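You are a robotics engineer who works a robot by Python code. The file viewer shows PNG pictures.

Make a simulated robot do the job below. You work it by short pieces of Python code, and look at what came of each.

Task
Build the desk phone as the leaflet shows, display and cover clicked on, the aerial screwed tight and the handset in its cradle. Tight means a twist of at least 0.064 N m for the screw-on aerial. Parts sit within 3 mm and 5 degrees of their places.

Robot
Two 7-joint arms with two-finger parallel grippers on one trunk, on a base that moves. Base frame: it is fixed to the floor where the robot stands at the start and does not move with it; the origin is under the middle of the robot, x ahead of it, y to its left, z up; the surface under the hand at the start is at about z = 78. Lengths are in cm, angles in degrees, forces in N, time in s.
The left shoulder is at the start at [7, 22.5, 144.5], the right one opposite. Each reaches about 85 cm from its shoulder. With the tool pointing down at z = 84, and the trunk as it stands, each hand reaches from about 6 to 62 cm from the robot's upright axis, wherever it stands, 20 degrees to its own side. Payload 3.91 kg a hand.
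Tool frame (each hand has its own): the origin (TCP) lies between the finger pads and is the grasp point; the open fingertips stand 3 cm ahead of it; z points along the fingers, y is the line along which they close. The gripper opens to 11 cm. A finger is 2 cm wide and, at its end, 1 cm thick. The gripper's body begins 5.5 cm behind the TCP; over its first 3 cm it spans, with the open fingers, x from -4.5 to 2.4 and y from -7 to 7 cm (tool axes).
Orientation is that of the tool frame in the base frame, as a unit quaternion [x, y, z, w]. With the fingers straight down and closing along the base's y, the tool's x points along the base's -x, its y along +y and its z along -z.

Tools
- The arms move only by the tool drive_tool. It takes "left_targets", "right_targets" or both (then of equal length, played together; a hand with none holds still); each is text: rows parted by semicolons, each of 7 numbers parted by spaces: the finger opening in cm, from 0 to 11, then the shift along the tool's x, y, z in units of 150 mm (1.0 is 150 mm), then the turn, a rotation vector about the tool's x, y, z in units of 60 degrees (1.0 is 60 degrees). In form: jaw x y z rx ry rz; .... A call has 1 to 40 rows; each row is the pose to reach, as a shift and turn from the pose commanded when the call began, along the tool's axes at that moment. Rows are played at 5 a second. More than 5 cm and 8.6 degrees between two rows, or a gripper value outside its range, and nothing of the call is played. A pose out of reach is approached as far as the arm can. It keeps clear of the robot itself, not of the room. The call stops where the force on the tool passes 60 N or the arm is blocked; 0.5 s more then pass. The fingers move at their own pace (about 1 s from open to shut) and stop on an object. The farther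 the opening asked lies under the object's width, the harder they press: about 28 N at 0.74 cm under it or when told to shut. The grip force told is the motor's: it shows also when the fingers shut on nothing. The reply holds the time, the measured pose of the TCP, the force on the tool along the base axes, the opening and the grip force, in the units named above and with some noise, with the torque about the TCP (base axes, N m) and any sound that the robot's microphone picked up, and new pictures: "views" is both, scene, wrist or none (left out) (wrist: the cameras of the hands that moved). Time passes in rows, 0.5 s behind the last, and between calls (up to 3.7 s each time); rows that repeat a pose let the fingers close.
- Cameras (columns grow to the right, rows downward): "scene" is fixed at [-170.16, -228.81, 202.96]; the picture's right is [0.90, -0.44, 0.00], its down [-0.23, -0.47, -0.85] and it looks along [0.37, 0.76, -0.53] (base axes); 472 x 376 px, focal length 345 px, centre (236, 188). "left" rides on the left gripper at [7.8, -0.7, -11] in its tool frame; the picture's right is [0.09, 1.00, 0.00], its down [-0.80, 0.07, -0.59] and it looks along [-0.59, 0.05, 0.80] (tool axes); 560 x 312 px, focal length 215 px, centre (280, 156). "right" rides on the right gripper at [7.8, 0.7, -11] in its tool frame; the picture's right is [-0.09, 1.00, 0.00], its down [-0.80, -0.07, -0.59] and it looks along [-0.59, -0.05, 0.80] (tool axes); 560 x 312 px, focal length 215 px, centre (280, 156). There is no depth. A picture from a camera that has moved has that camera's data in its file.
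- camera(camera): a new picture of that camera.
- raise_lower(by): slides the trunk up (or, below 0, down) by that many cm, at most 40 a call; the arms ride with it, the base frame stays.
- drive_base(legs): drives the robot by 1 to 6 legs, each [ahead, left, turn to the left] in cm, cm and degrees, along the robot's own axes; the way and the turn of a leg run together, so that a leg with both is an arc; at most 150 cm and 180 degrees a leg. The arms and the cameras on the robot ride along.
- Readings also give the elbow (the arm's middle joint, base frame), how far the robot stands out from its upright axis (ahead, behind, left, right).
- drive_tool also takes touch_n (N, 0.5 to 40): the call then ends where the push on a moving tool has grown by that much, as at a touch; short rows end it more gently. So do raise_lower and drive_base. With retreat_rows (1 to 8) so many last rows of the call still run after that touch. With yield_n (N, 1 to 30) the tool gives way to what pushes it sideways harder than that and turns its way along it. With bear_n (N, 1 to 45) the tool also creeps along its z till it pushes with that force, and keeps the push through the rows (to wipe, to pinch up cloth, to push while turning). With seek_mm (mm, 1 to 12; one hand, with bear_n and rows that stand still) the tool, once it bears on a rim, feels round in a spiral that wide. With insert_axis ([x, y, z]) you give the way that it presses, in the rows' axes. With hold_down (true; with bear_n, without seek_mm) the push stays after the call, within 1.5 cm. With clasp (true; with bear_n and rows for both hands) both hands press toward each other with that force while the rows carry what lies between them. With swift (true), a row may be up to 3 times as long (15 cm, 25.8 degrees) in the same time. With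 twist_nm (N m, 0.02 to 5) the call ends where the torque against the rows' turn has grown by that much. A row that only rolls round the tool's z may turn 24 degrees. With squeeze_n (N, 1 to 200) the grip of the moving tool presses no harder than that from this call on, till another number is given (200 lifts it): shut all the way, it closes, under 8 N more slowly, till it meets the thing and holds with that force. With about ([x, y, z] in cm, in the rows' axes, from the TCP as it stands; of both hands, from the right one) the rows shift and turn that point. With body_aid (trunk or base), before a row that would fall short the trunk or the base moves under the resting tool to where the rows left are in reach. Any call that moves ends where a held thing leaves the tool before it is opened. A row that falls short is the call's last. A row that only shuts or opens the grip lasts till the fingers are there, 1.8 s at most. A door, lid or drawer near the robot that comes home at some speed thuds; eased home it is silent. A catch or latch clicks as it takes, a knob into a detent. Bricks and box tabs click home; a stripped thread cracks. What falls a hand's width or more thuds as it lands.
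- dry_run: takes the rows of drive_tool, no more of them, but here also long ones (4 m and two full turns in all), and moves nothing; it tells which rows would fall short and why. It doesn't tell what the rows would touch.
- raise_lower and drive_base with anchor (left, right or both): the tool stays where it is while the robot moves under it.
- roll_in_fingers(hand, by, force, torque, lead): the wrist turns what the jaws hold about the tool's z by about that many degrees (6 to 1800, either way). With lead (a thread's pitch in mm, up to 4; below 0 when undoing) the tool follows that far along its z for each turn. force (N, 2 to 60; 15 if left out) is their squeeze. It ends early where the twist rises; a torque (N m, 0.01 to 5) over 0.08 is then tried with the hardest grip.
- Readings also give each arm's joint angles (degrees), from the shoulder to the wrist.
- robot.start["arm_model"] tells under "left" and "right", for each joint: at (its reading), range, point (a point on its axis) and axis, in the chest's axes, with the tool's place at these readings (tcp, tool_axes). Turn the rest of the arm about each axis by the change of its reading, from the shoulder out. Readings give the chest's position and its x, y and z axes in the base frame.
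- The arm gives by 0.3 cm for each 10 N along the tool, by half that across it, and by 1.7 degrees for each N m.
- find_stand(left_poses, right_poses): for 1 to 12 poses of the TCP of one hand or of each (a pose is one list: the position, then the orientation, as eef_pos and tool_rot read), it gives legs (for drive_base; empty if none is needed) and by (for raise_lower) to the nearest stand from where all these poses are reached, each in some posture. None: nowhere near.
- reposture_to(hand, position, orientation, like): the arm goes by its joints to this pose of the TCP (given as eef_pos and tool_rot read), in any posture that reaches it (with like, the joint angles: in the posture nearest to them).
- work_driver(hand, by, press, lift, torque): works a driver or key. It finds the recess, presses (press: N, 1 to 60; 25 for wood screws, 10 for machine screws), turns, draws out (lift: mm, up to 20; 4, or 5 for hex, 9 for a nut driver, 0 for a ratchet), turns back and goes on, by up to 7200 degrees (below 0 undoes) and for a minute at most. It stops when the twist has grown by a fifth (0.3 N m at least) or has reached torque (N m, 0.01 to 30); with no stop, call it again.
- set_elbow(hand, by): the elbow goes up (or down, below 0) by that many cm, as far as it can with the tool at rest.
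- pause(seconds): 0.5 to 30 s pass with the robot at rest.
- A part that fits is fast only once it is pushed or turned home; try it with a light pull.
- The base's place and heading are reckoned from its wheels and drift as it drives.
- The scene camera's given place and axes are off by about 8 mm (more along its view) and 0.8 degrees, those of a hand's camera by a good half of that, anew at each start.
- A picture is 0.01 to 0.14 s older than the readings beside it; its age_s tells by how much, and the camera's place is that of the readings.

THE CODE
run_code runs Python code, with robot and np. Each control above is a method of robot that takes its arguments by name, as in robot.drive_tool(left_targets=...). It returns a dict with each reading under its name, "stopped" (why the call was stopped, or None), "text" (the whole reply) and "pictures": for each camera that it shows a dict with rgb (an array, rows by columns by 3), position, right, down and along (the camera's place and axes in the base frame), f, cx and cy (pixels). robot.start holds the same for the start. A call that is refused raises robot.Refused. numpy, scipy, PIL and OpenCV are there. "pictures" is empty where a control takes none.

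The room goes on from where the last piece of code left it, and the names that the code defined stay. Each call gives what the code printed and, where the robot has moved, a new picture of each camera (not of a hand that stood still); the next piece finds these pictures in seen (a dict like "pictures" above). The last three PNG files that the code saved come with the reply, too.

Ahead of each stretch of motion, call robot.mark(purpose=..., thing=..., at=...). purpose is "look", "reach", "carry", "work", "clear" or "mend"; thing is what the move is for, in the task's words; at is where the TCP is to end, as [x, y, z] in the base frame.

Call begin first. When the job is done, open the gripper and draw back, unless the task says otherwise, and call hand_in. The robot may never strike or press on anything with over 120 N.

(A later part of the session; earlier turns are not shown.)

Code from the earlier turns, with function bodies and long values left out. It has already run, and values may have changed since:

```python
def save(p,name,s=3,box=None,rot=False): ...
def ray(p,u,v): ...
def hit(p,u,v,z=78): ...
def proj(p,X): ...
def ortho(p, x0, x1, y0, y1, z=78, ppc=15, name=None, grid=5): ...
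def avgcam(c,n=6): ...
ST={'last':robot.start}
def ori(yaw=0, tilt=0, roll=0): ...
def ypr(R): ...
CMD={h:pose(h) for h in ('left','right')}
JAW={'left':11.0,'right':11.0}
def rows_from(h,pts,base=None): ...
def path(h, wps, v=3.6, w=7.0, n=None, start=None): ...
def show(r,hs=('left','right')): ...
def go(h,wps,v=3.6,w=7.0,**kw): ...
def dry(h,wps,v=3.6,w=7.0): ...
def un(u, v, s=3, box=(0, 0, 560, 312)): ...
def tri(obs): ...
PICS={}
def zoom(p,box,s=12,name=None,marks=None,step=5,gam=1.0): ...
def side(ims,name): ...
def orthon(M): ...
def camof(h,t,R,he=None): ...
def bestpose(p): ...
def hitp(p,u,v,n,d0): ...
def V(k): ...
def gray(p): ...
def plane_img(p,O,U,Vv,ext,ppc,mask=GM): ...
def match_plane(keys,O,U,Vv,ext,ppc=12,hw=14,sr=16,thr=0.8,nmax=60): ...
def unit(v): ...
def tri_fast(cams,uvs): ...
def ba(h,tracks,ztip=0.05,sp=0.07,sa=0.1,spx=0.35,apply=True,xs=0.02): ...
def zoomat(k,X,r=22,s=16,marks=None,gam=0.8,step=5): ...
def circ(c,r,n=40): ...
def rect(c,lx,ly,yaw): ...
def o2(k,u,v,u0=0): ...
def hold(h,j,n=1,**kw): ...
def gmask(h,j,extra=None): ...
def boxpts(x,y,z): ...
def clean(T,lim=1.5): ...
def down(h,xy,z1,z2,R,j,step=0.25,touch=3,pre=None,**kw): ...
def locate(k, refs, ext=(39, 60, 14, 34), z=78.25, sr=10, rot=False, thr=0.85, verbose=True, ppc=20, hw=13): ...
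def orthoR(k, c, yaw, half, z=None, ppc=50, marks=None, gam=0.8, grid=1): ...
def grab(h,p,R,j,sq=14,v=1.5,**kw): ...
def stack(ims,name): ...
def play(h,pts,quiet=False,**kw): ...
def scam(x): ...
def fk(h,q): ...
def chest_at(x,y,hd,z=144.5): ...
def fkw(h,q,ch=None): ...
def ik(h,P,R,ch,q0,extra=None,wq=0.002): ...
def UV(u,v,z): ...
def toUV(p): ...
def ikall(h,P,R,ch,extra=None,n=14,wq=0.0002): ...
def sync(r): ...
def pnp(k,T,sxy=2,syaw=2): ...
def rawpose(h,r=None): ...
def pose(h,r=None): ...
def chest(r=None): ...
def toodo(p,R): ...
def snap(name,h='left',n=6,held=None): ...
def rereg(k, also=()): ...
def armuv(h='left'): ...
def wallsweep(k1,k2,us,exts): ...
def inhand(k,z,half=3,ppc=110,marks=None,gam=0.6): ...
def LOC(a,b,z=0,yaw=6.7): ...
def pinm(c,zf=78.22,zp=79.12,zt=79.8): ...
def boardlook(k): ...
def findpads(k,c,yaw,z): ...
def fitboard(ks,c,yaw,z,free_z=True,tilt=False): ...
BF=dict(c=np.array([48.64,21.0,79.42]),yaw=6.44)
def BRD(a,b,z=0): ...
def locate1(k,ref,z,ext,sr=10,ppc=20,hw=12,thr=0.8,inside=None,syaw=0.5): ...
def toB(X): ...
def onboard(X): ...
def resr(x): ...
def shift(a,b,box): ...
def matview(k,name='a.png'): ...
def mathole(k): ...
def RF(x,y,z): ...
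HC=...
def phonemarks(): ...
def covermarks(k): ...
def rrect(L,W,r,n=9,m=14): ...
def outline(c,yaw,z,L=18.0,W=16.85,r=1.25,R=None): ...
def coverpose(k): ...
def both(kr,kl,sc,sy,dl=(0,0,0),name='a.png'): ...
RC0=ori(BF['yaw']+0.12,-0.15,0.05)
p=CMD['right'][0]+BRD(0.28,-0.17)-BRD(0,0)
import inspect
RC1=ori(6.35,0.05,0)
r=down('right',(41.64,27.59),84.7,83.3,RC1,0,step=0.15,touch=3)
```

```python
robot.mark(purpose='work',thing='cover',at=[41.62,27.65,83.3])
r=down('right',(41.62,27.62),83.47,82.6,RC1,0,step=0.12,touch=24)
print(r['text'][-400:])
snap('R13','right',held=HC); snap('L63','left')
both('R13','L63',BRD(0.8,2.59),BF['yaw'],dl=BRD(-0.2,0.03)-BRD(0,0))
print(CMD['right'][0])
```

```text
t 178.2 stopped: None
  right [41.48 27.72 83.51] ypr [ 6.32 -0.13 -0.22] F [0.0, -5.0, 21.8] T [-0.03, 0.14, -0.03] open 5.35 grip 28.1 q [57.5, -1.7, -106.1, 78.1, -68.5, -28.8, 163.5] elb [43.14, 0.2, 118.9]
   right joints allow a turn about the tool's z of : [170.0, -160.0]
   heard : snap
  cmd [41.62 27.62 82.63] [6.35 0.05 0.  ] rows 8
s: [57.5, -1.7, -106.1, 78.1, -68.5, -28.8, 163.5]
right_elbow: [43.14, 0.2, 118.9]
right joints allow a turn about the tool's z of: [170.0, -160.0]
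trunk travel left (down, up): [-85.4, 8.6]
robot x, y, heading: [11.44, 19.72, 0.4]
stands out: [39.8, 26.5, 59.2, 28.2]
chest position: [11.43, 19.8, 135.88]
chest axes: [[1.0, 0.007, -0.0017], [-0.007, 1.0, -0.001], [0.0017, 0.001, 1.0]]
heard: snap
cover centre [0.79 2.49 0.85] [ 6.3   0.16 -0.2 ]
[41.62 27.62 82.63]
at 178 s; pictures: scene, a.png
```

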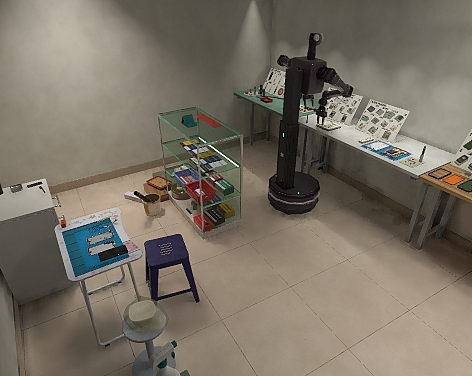

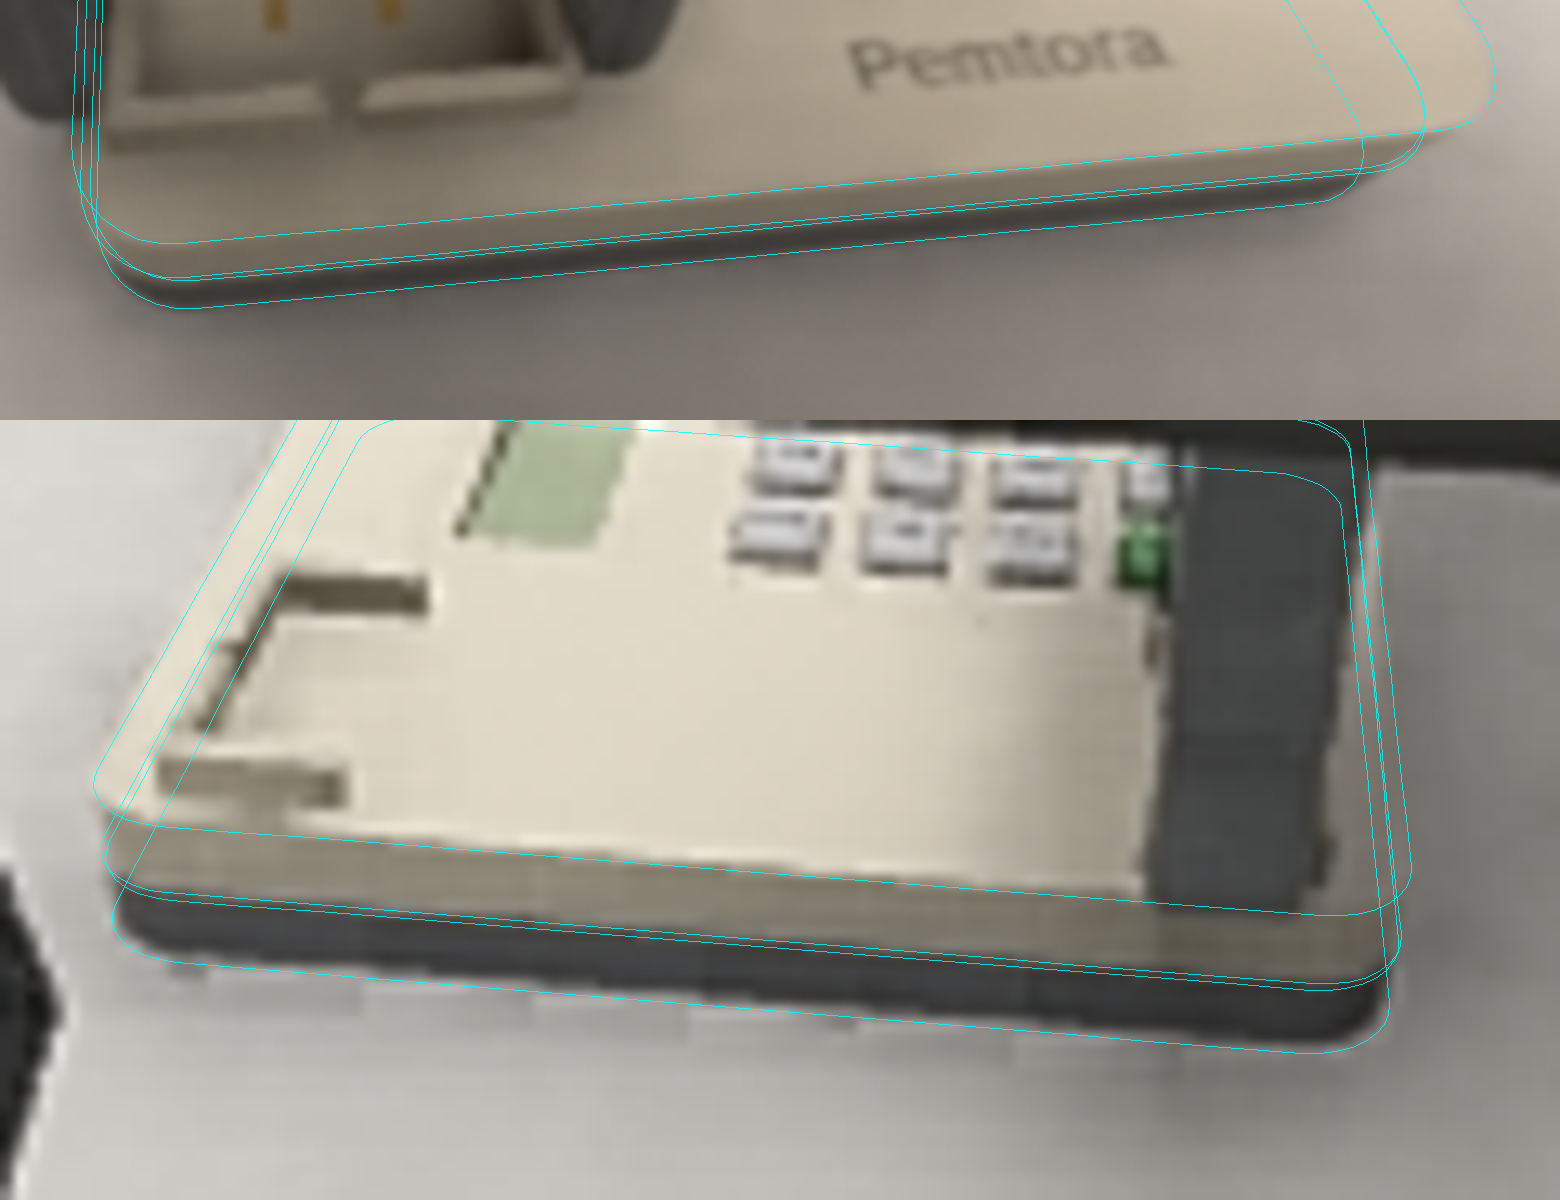

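```python
robot.mark(purpose='work',thing='cover',at=[41.6,27.66,83.9])
r=play('right',[(np.array([41.6,27.66,z]),RC1,0) for z in (83.0,83.35,83.6,83.78,83.92)])
snap('R14','right',held=HC); snap('L64','left')
both('R14','L64',BRD(0.8,2.59),BF['yaw'],dl=BRD(-0.2,0.03)-BRD(0,0))
```

```text
t 179.6 stopped: None
  right [41.65 27.8  83.83] ypr [ 6.21 -0.67  0.26] F [0.2, 0.4, -4.2] T [0.2, 0.33, 0.0] open 5.35 grip 27.7 q [57.6, -1.1, -105.6, 79.1, -68.7, -28.6, 163.6] elb [43.23, -0.2, 119.34]
   right joints allow a turn about the tool's z of : [170.0, -170.0]
  cmd [41.6  27.66 83.92] [6.35 0.05 0.  ] rows 5
cover centre [0.87 2.56 1.  ] [6.28 0.67 0.2 ]
at 180 s; pictures: scene, a.png
```

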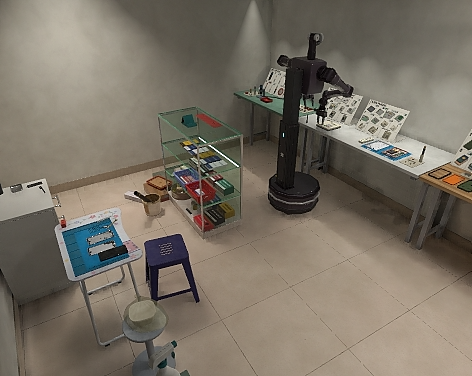

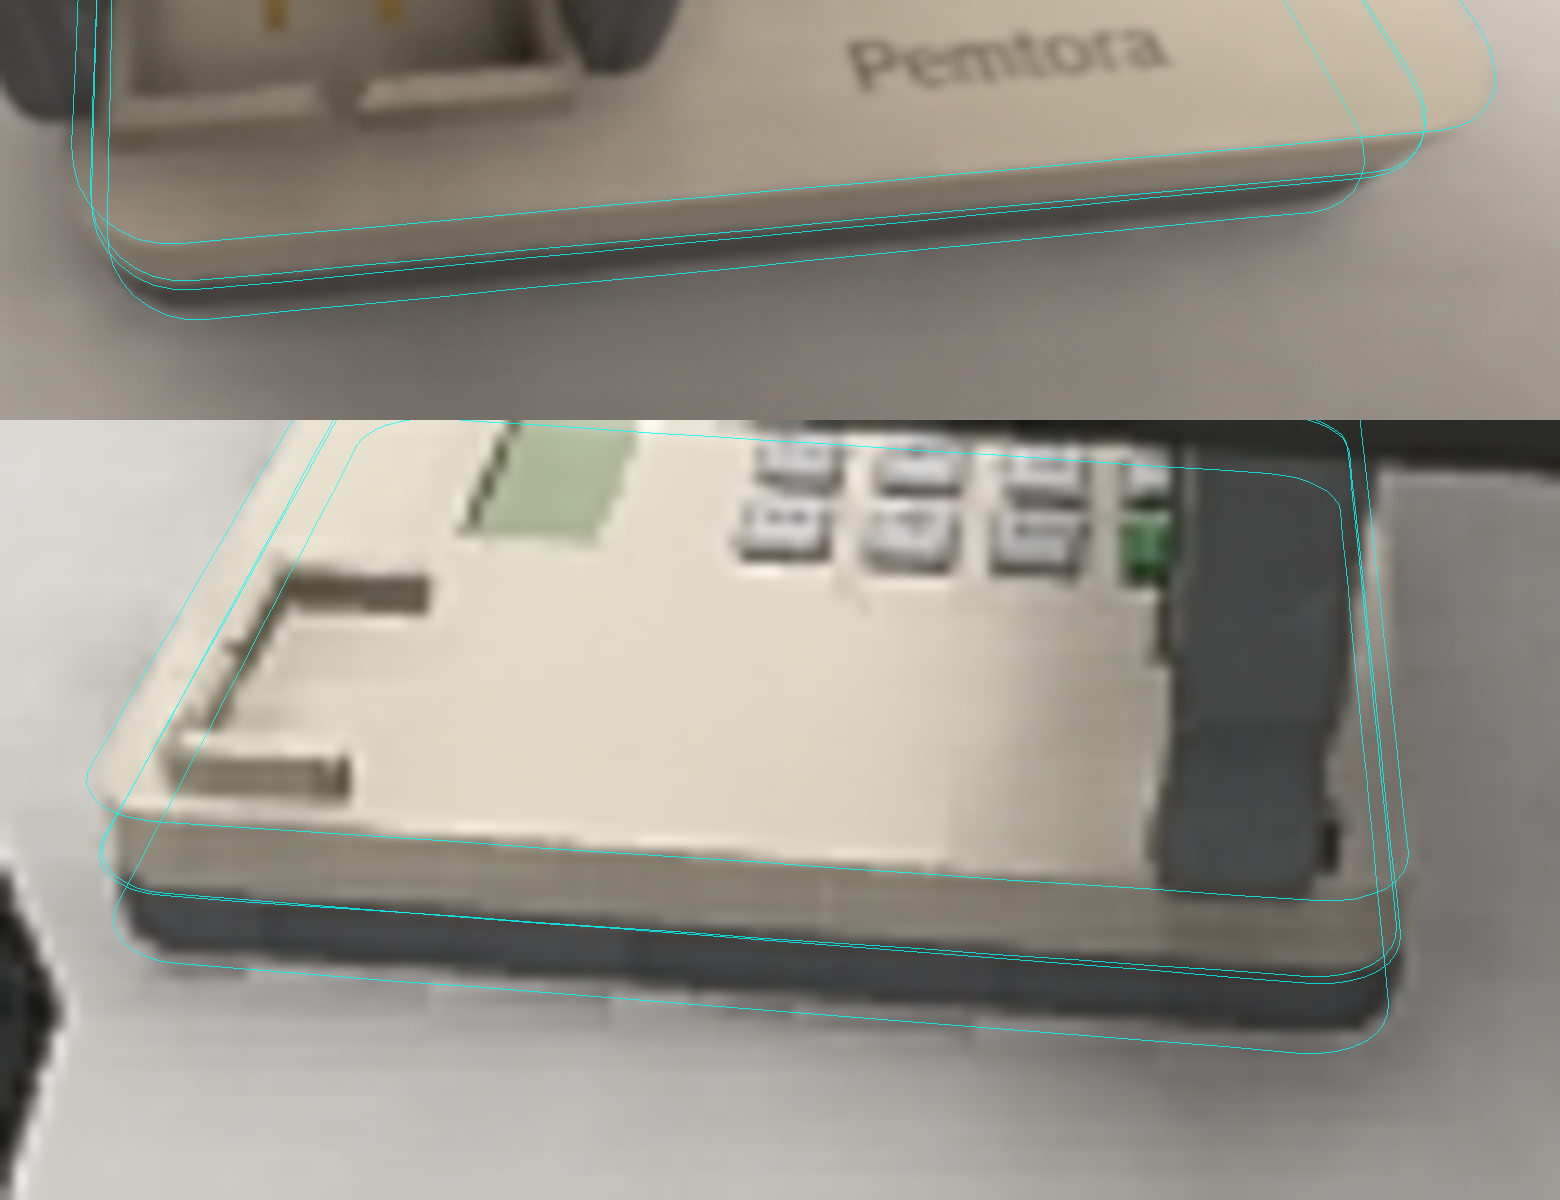

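```python
p=V('L64')
save(p,'a.png',3,rot=True)
print(proj(p,np.array([35.8,41.9,78])),proj(p,np.array([35.8,41.9,86.1])))
print(list(PICS.keys()))
for k in PICS:
    try:
        q=V(k)
        a=proj(q,np.array([36.19,42.29,78]));b=proj(q,np.array([36.19,42.29,86.1]))
        d=np.dot(np.array([36.19,42.29,82])-np.array(q['position']),q['along'])
        if d>0 and 0<a[0]<560 and 0<b[0]<560 and 0<a[1]<312 and 0<b[1]<312: print(k,np.round(a[:2]),np.round(b[:2]),round(d,1))
    except Exception as e: pass
```

```text
[220.73  83.73] [207.09 129.46]
['L1', 'L0', 'R0', 'L2', 'L3', 'L4', 'L5', 'L6', 'L7', 'L8', 'L9', 'L10', 'L11', 'L12', 'L13', 'L14', 'L15', 'L16', 'L17', 'L18', 'L19', 'L20', 'L21', 'R1', 'L22', 'L23', 'R2', 'L24', 'L25', 'L26', 'L27', 'R3', 'L28', 'L29', 'L30', 'L31', 'L32', 'L33', 'L34', 'L35', 'L36', 'L37', 'L38', 'L39', 'L40', 'L41', 'L42', 'L43', 'L44', 'L45', 'L46', 'L47', 'L48', 'L49', 'L50', 'L51', 'L52', 'L53', 'L54', 'L55', 'L56', 'L57', 'R4', 'R5', 'R6', 'R7', 'L58', 'R8', 'R9', 'L59', 'R10', 'L60', 'R11', 'L61', 'R12', 'L62', 'R13', 'L63', 'R14', 'L64']
L0 [256.  33.] [250.  42.] 29.4
L20 [380.   7.] [401.   9.] 33.7
L58 [224.  83.] [210. 129.] 25.6
L59 [223.  83.] [210. 129.] 25.6
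L60 [223.  83.] [210. 129.] 25.6
L61 [223.  83.] [210. 129.] 25.6
L62 [223.  83.] [210. 129.] 25.6
L63 [224.  82.] [210. 127.] 25.5
L64 [224.  82.] [211. 128.] 25.6
at 180 s; pictures: a.png
```

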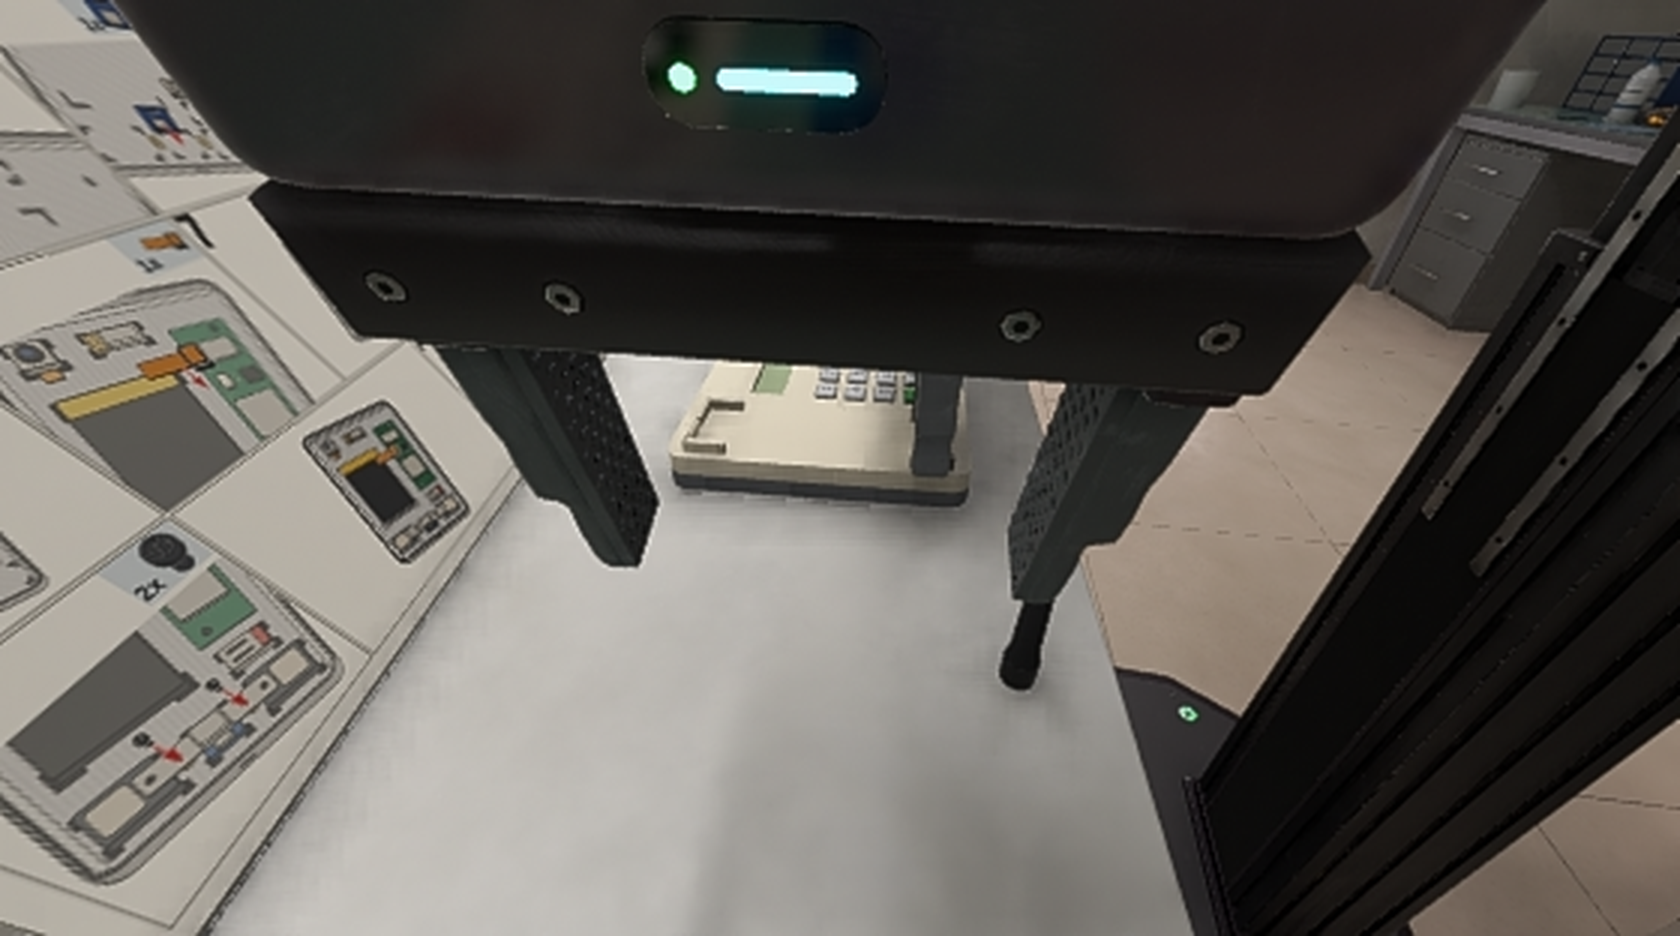

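```python
A0=np.array([35.8,41.9,78.0])
def aer(A,ax=np.array([0,0,1.]),prof=((0,0.75),(1.5,0.75),(4,0.5),(8.1,0.5))):
    return [circ(A+ax*h,r) for h,r in prof]
try:
    a=zoomat('L62',A0+[0,0,2],r=24,s=16,marks=aer(A0),gam=0.5)
    b=zoomat('R12',A0+[0,0,2],r=48,s=8,marks=aer(A0),gam=0.5)
    side([a,b],'a.png')
except Exception as e:
    import traceback; traceback.print_exc()
```

```text
at 180 s; pictures: a.png
```

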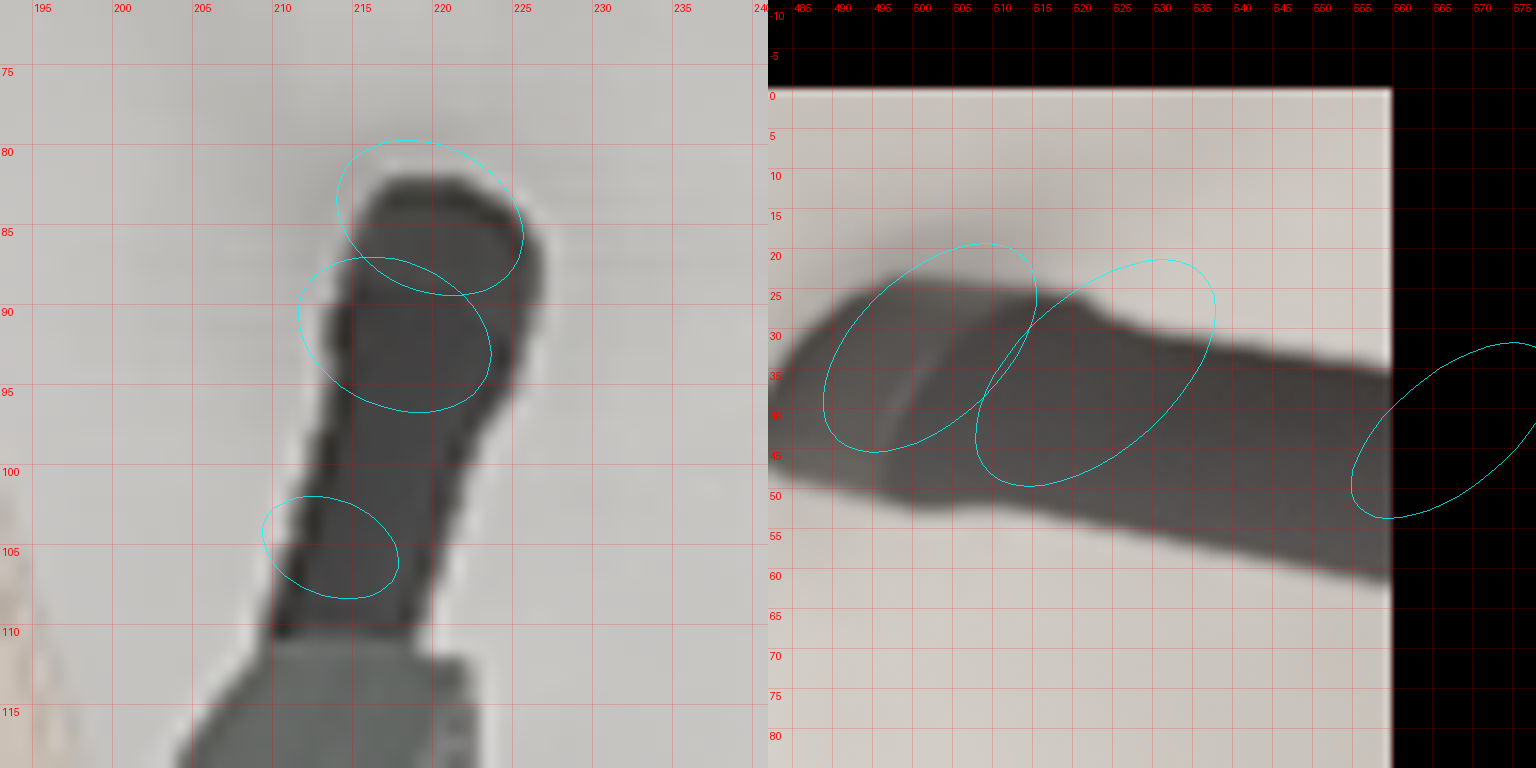

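```python
a1=hit(V('L62'),220.9,86.9,78); a2=hit(V('R12'),494.5,36.5,78)
print(a1,a2)
A0=(np.array(a1)+np.array(a2))/2
prof=((0,0.75),(1.1,0.75),(1.7,0.6),(4,0.56),(8.1,0.5))
a=zoomat('L62',A0+[0,0,2],r=24,s=16,marks=aer(np.array(a1),prof=prof),gam=0.5)
b=zoomat('R12',A0+[0,0,2],r=48,s=8,marks=aer(np.array(a2),prof=prof),gam=0.5)
side([a,b],'a.png')
print('stud',BRD(8.3,-4.0), 'cradle',BRD(0.8,2.59+5.3))
for k in ['R4','R5','R6','R7','R8','R9','L20','L21','L0','L1','R1','R2','R3']:
    q=V(k); print(k,np.round(q['position'],1),np.round(proj(q,A0)),np.round(proj(q,A0+[0,0,8.1])), 'handset',np.round(proj(q,np.array([57,-18.5,80]))))
```

```text
[35.93 41.58 78.  ] [36.02 41.53 78.  ]
stud [56.88 17.48 79.42] cradle [48.09 28.46 79.42]
R4 [ 83.1 -60.8  96.6] [406. 358.] [417. 392.] handset [419. 292.]
R5 [ 83.1 -60.4  92.9] [411. 374.] [424. 411.] handset [431. 317.]
R6 [ 83.  -60.4  96. ] [406. 362.] [418. 396.] handset [421. 296.]
R7 [ 51.5 -42.5 102.4] [1897. -331.] [4119. -779.] handset [519.  71.]
R8 [ 32.6  -3.4 102.4] [718.  47.] [901.  69.] handset [177. 195.]
R9 [33.8 27.5 96.8] [463.  35.] [582.  61.] handset [-91. 219.]
L20 [ 39.6  25.1 122.8] [377.   4.] [398.   5.] handset [ 9. 35.]
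L21 [ 76.4  13.4 122.9] [ 742. -487.] [1017. -775.] handset [ -25. -399.]
L0 [ 31.6  45.4 115.3] [251.  31.] [244.  39.] handset [-78. 127.]
L1 [ 52.6  -0.8 110.5] [-454.  701.] [-375.  527.] handset [ -44. -473.]
R1 [ 73.7 -43.9 116.8] [ 4527. -2947.] [-7052.  5080.] handset [ 558. -279.]
R2 [ 73.8 -43.9 107.7] [-5308.  3870.] [-1535.  1256.] handset [ 745. -466.]
R3 [ 48.7 -43.1 107.8] [1709. -413.] [3256. -857.] handset [487.  62.]
at 180 s; pictures: a.png
```

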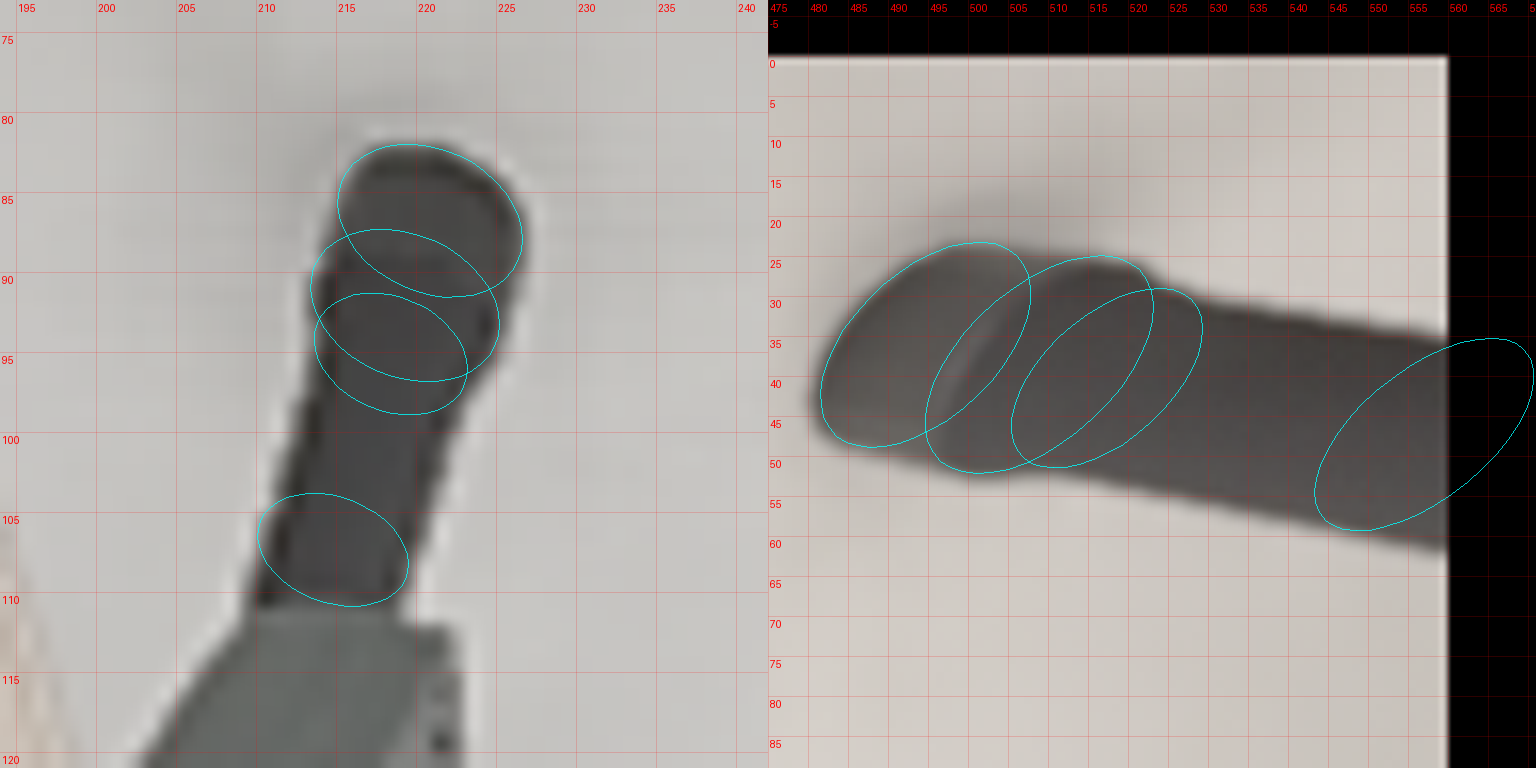

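```python
robot.mark(purpose='clear',thing='cover',at=[41.6,27.66,87])
r=play('right',[(np.array([41.6,27.68,83.72]),RC1,0),(np.array([41.6,27.68,83.58]),RC1,0),(np.array([41.6,27.68,83.58]),RC1,6.6)])
wr=[(np.array([41.7,27.5,87.0]),RC1,6.6),(np.array([44,20,91.5]),ori(6.5),6.6),(np.array([54,-8,91.5]),ori(7),7.0)]
print(dry('right',wr)['text'][:400])
```

```text
t 180.9 stopped: None
  right [41.67 27.71 83.56] ypr [ 6.44 -0.23 -0.1 ] F [-0.5, -0.5, 0.1] T [0.02, -0.01, 0.03] open 6.64 grip 0.1 q [57.5, -1.4, -105.8, 78.7, -68.7, -28.9, 163.6] elb [43.4, 0.04, 119.21]
   right joints allow a turn about the tool's z of : [170.0, -170.0]
  cmd [41.6  27.68 83.58] [6.35 0.05 0.  ] rows 3
14 rows: every row is in reach
every row is in reach
at 181 s; pictures: scene, right
```

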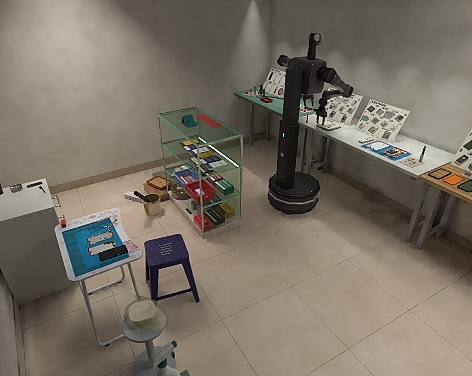

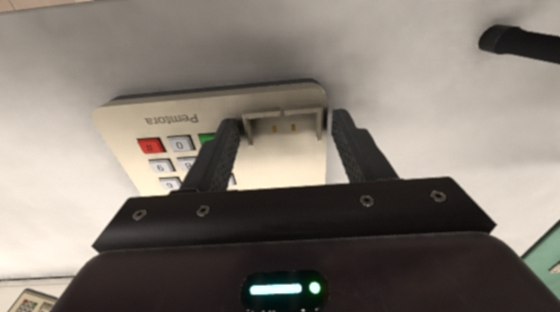

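```python
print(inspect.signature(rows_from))
from scipy.spatial.transform import Rotation as Rot, Slerp
def rows2(h,pts):
    p0,R0=CMD[h]; out=[]
    for p,R,j in pts:
        d=R0.inv().apply(np.array(p)-p0)/15.0
        rv=np.degrees((R0.inv()*R).as_rotvec())/60.0
        out.append(' '.join('%.5f'%x for x in [j,*d,*rv]))
    return '; '.join(out)
def seg(h,wps,ns):
    p,R=CMD[h]; j=JAW[h]; pts=[]
    for (p2,R2,j2),n in zip(wps,ns):
        p2=np.array(p2,float); rv=(R.inv()*R2).as_rotvec()
        for i in range(1,n+1):
            s=i/n; pts.append((p+(p2-p)*s,R*Rot.from_rotvec(rv*s),j2))
        p,R,j=p2,R2,j2
    return pts
def play2(pl,pr,**kw):
    r=robot.drive_tool(left_targets=rows2('left',pl),right_targets=rows2('right',pr),**kw)
    if r['stopped'] is None:
        CMD['left']=(np.array(pl[-1][0]),pl[-1][1]); CMD['right']=(np.array(pr[-1][0]),pr[-1][1])
        JAW['left']=pl[-1][2]; JAW['right']=pr[-1][2]
    ST['last']=r; show(r); return r
pr=seg('right',[((41.7,27.5,86.5),RC1,6.6),((42.6,25.2,89.3),ori(6.5),6.6),((44,21.6,90.8),ori(6.5),6.6),((55.4,-6.4,91.5),ori(7),6.6),((56,-8,91.5),ori(7),6.6)],[2,1,1,8,1])
pl=seg('left',[((42.9,50.25,93.9),CMD['left'][1],9.0),((35.95,41.56,91.5),ori(-40),4.0)],[2,11])
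print(robot.dry_run(left_targets=rows2('left',pl),right_targets=rows2('right',pr))['text'])
```

```text
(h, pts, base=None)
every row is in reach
at 181 s; pictures: scene
```

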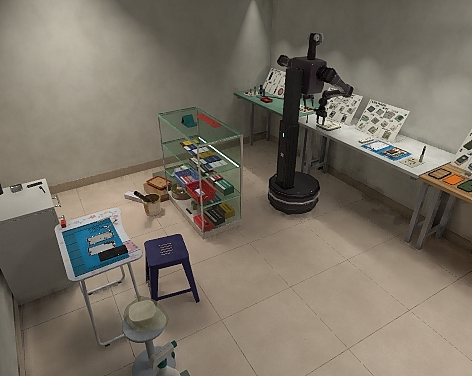

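```python
robot.mark(purpose='reach',thing='aerial',at=[35.95,41.56,91.5])
r=play2(pl,pr)
snap('R15','right'); snap('L65','left')
save(V('L65'),'a.png',3,rot=True); save(V('R15'),'b.png',3,rot=True)
```

```text
t 184.3 stopped: None
  left [35.96 41.34 91.47] ypr [-40.13  -0.15   0.07] F [-0.1, 0.9, -0.4] T [0.0, 0.0, 0.0] open 4.03 grip 0.2 q [71.5, 61.4, -116.7, 129.7, -59.6, -33.4, 110.3] elb [32.65, 67.63, 130.04]
  right [55.94 -8.07 91.48] ypr [ 6.79 -0.22  0.13] F [0.3, 0.6, 0.4] T [0.01, 0.0, 0.02] open 6.64 grip 0.0 q [74.4, 54.6, -103.5, 95.0, -64.5, -11.1, 122.9] elb [36.5, -25.95, 130.71]
   left joints allow a turn about the tool's z of : [290.0, -60.0]
   right joints allow a turn about the tool's z of : [50.0, -310.0]
at 184 s; pictures: scene, right, left, a.png, b.png
```

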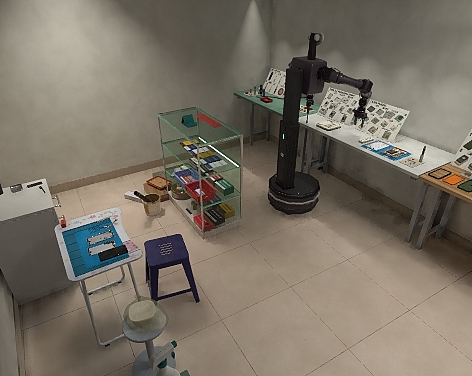

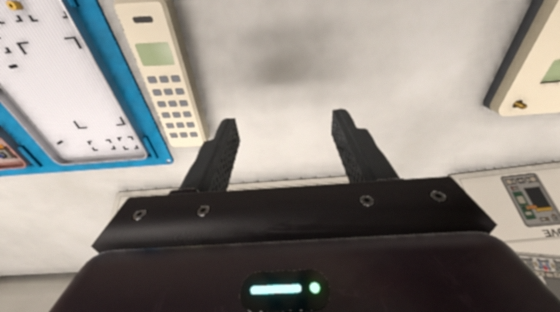

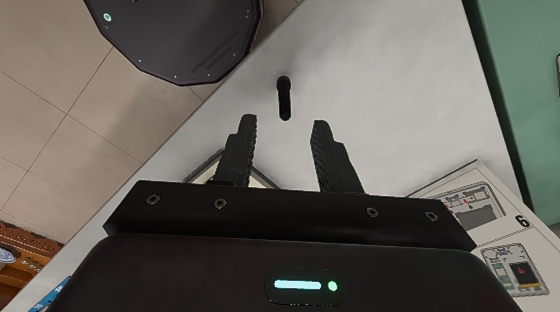

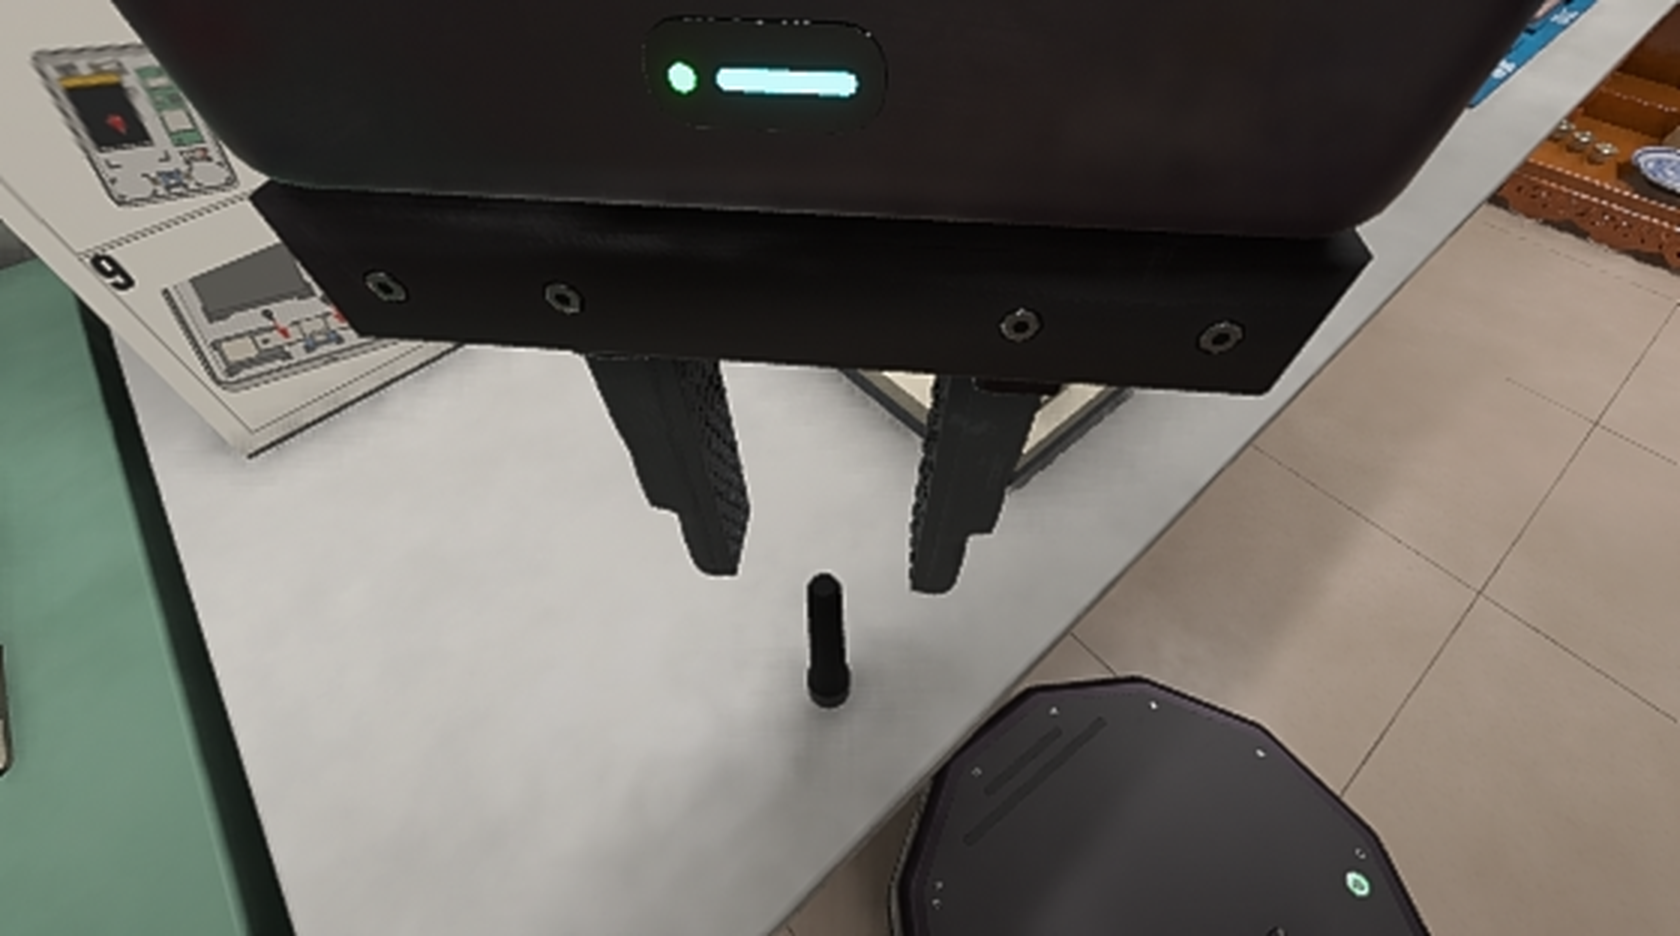

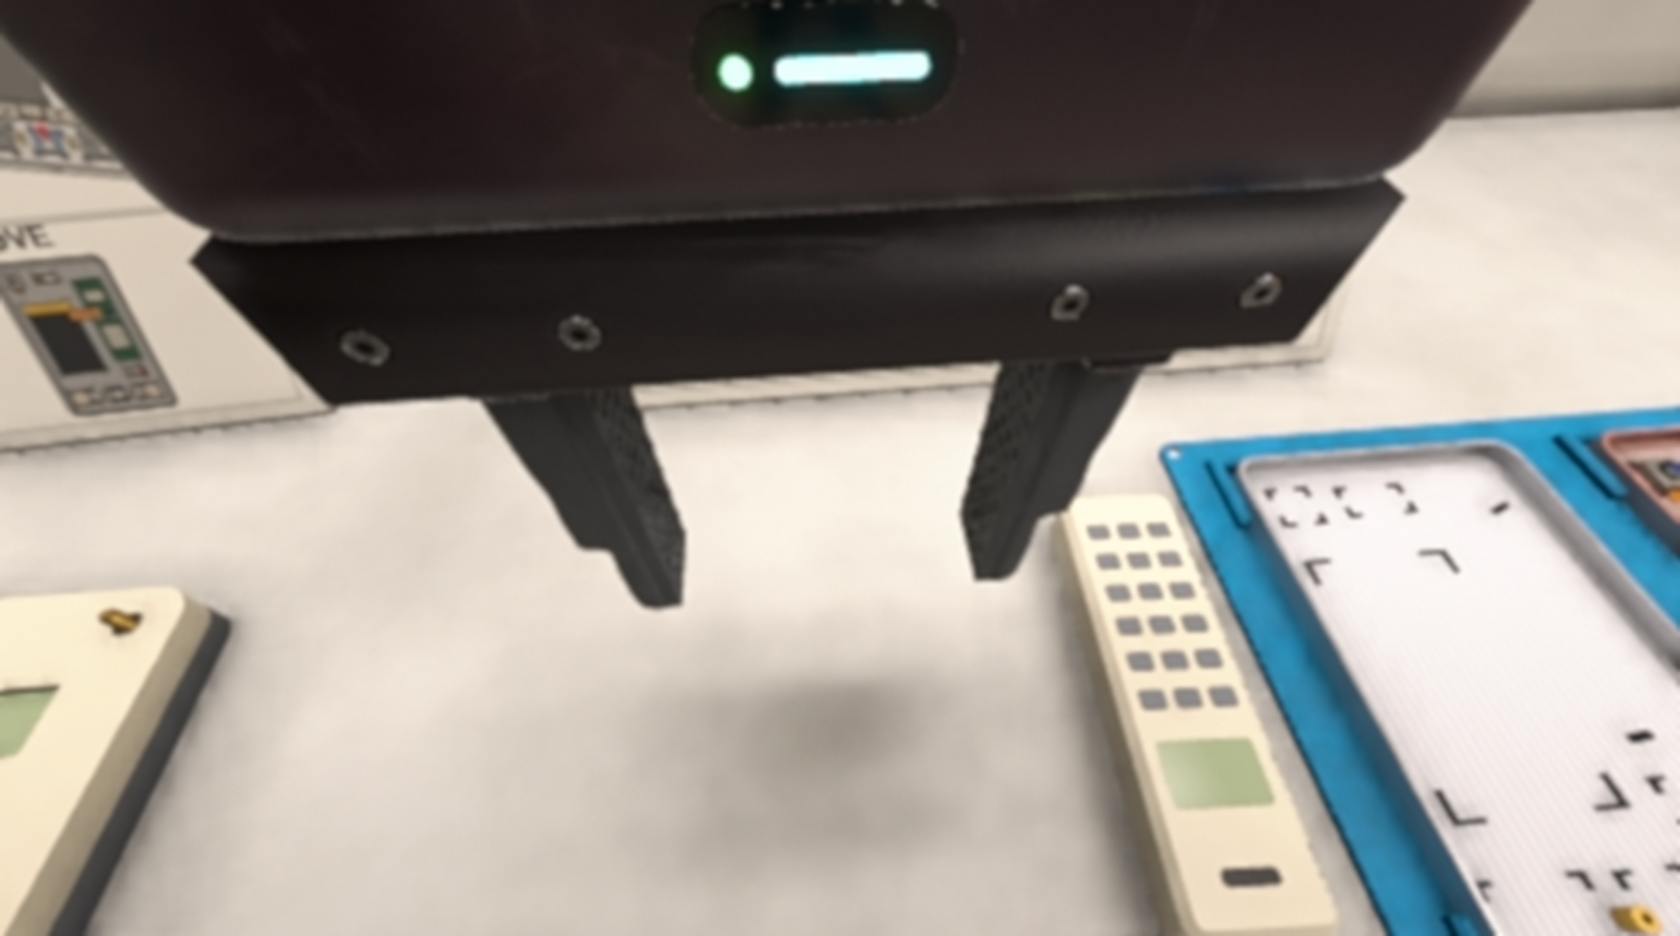

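```python
prof=((0,0.75),(1.1,0.75),(1.7,0.6),(8.1,0.42))
a=zoomat('L65',A0+[0,0,4.5],r=30,s=13,marks=aer(A0,prof=prof),gam=0.45)
S0=BRD(8.3,-4.0); S0[2]=80.4
b=zoomat('R15',S0,r=24,s=16,marks=aer(S0,prof=((0,0.45),(0.8,0.25))),gam=0.8)
side([a,b],'a.png')
print(bestpose(PICS['L65']) if 'L65' in PICS else None)
```

```text
(array([35.95, 41.35, 91.51]), Rotation.from_matrix(array([[-0.76,  0.65, -0.  ],
                            [ 0.65,  0.76,  0.  ],
                            [ 0.  ,  0.  , -1.  ]])))
at 184 s; pictures: a.png
```

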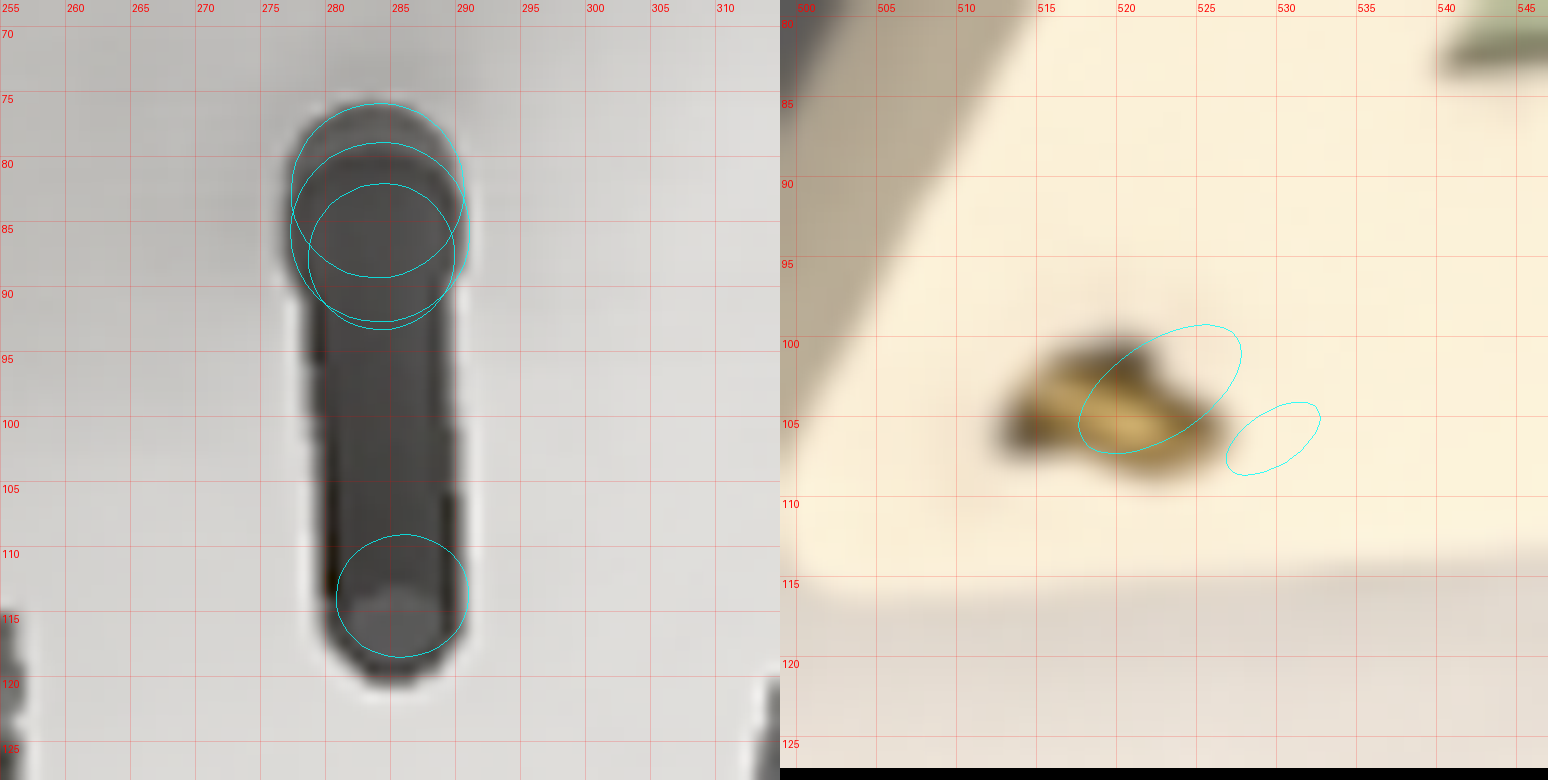

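```python
RA=ori(-40,0.1,0)
robot.mark(purpose='reach',thing='aerial',at=[35.93,41.55,83.1])
r=play('left',[(np.array([35.93,41.70,z]),RA,3.0) for z in (90,87.8,85.6,84,83.1)])
snap('L66','left')
prof=((0,0.75),(1.1,0.75),(1.7,0.6),(8.3,0.42))
a=zoomat('L66',A0+[0,0,5.5],r=60,s=8,marks=aer(A0,prof=prof),gam=0.45)
P,R=bestpose(PICS['L66'])
b=zoomat('L66',A0+[0,0,5.5],r=60,s=8,marks=aer(P+R.apply([0,0,P[2]-78]),ax=R.apply([0,0,-1]),prof=prof),gam=0.45)
side([a,b],'a.png'); print(P,A0)
```

```text
t 185.7 stopped: None
  left [35.81 41.58 83.06] ypr [-40.39   0.14   0.29] F [-0.4, -0.4, -0.4] T [0.01, -0.02, -0.01] open 3.03 grip 0.0 q [62.7, 55.0, -121.7, 115.8, -42.9, -35.7, 98.7] elb [33.86, 65.85, 126.38]
   left joints allow a turn about the tool's z of : [280.0, -80.0]
  cmd [35.93 41.7  83.1 ] [-40.    0.1   0. ] rows 5
[35.8  41.57 83.08] [35.97 41.56 78.  ]
at 186 s; pictures: scene, left, a.png
```

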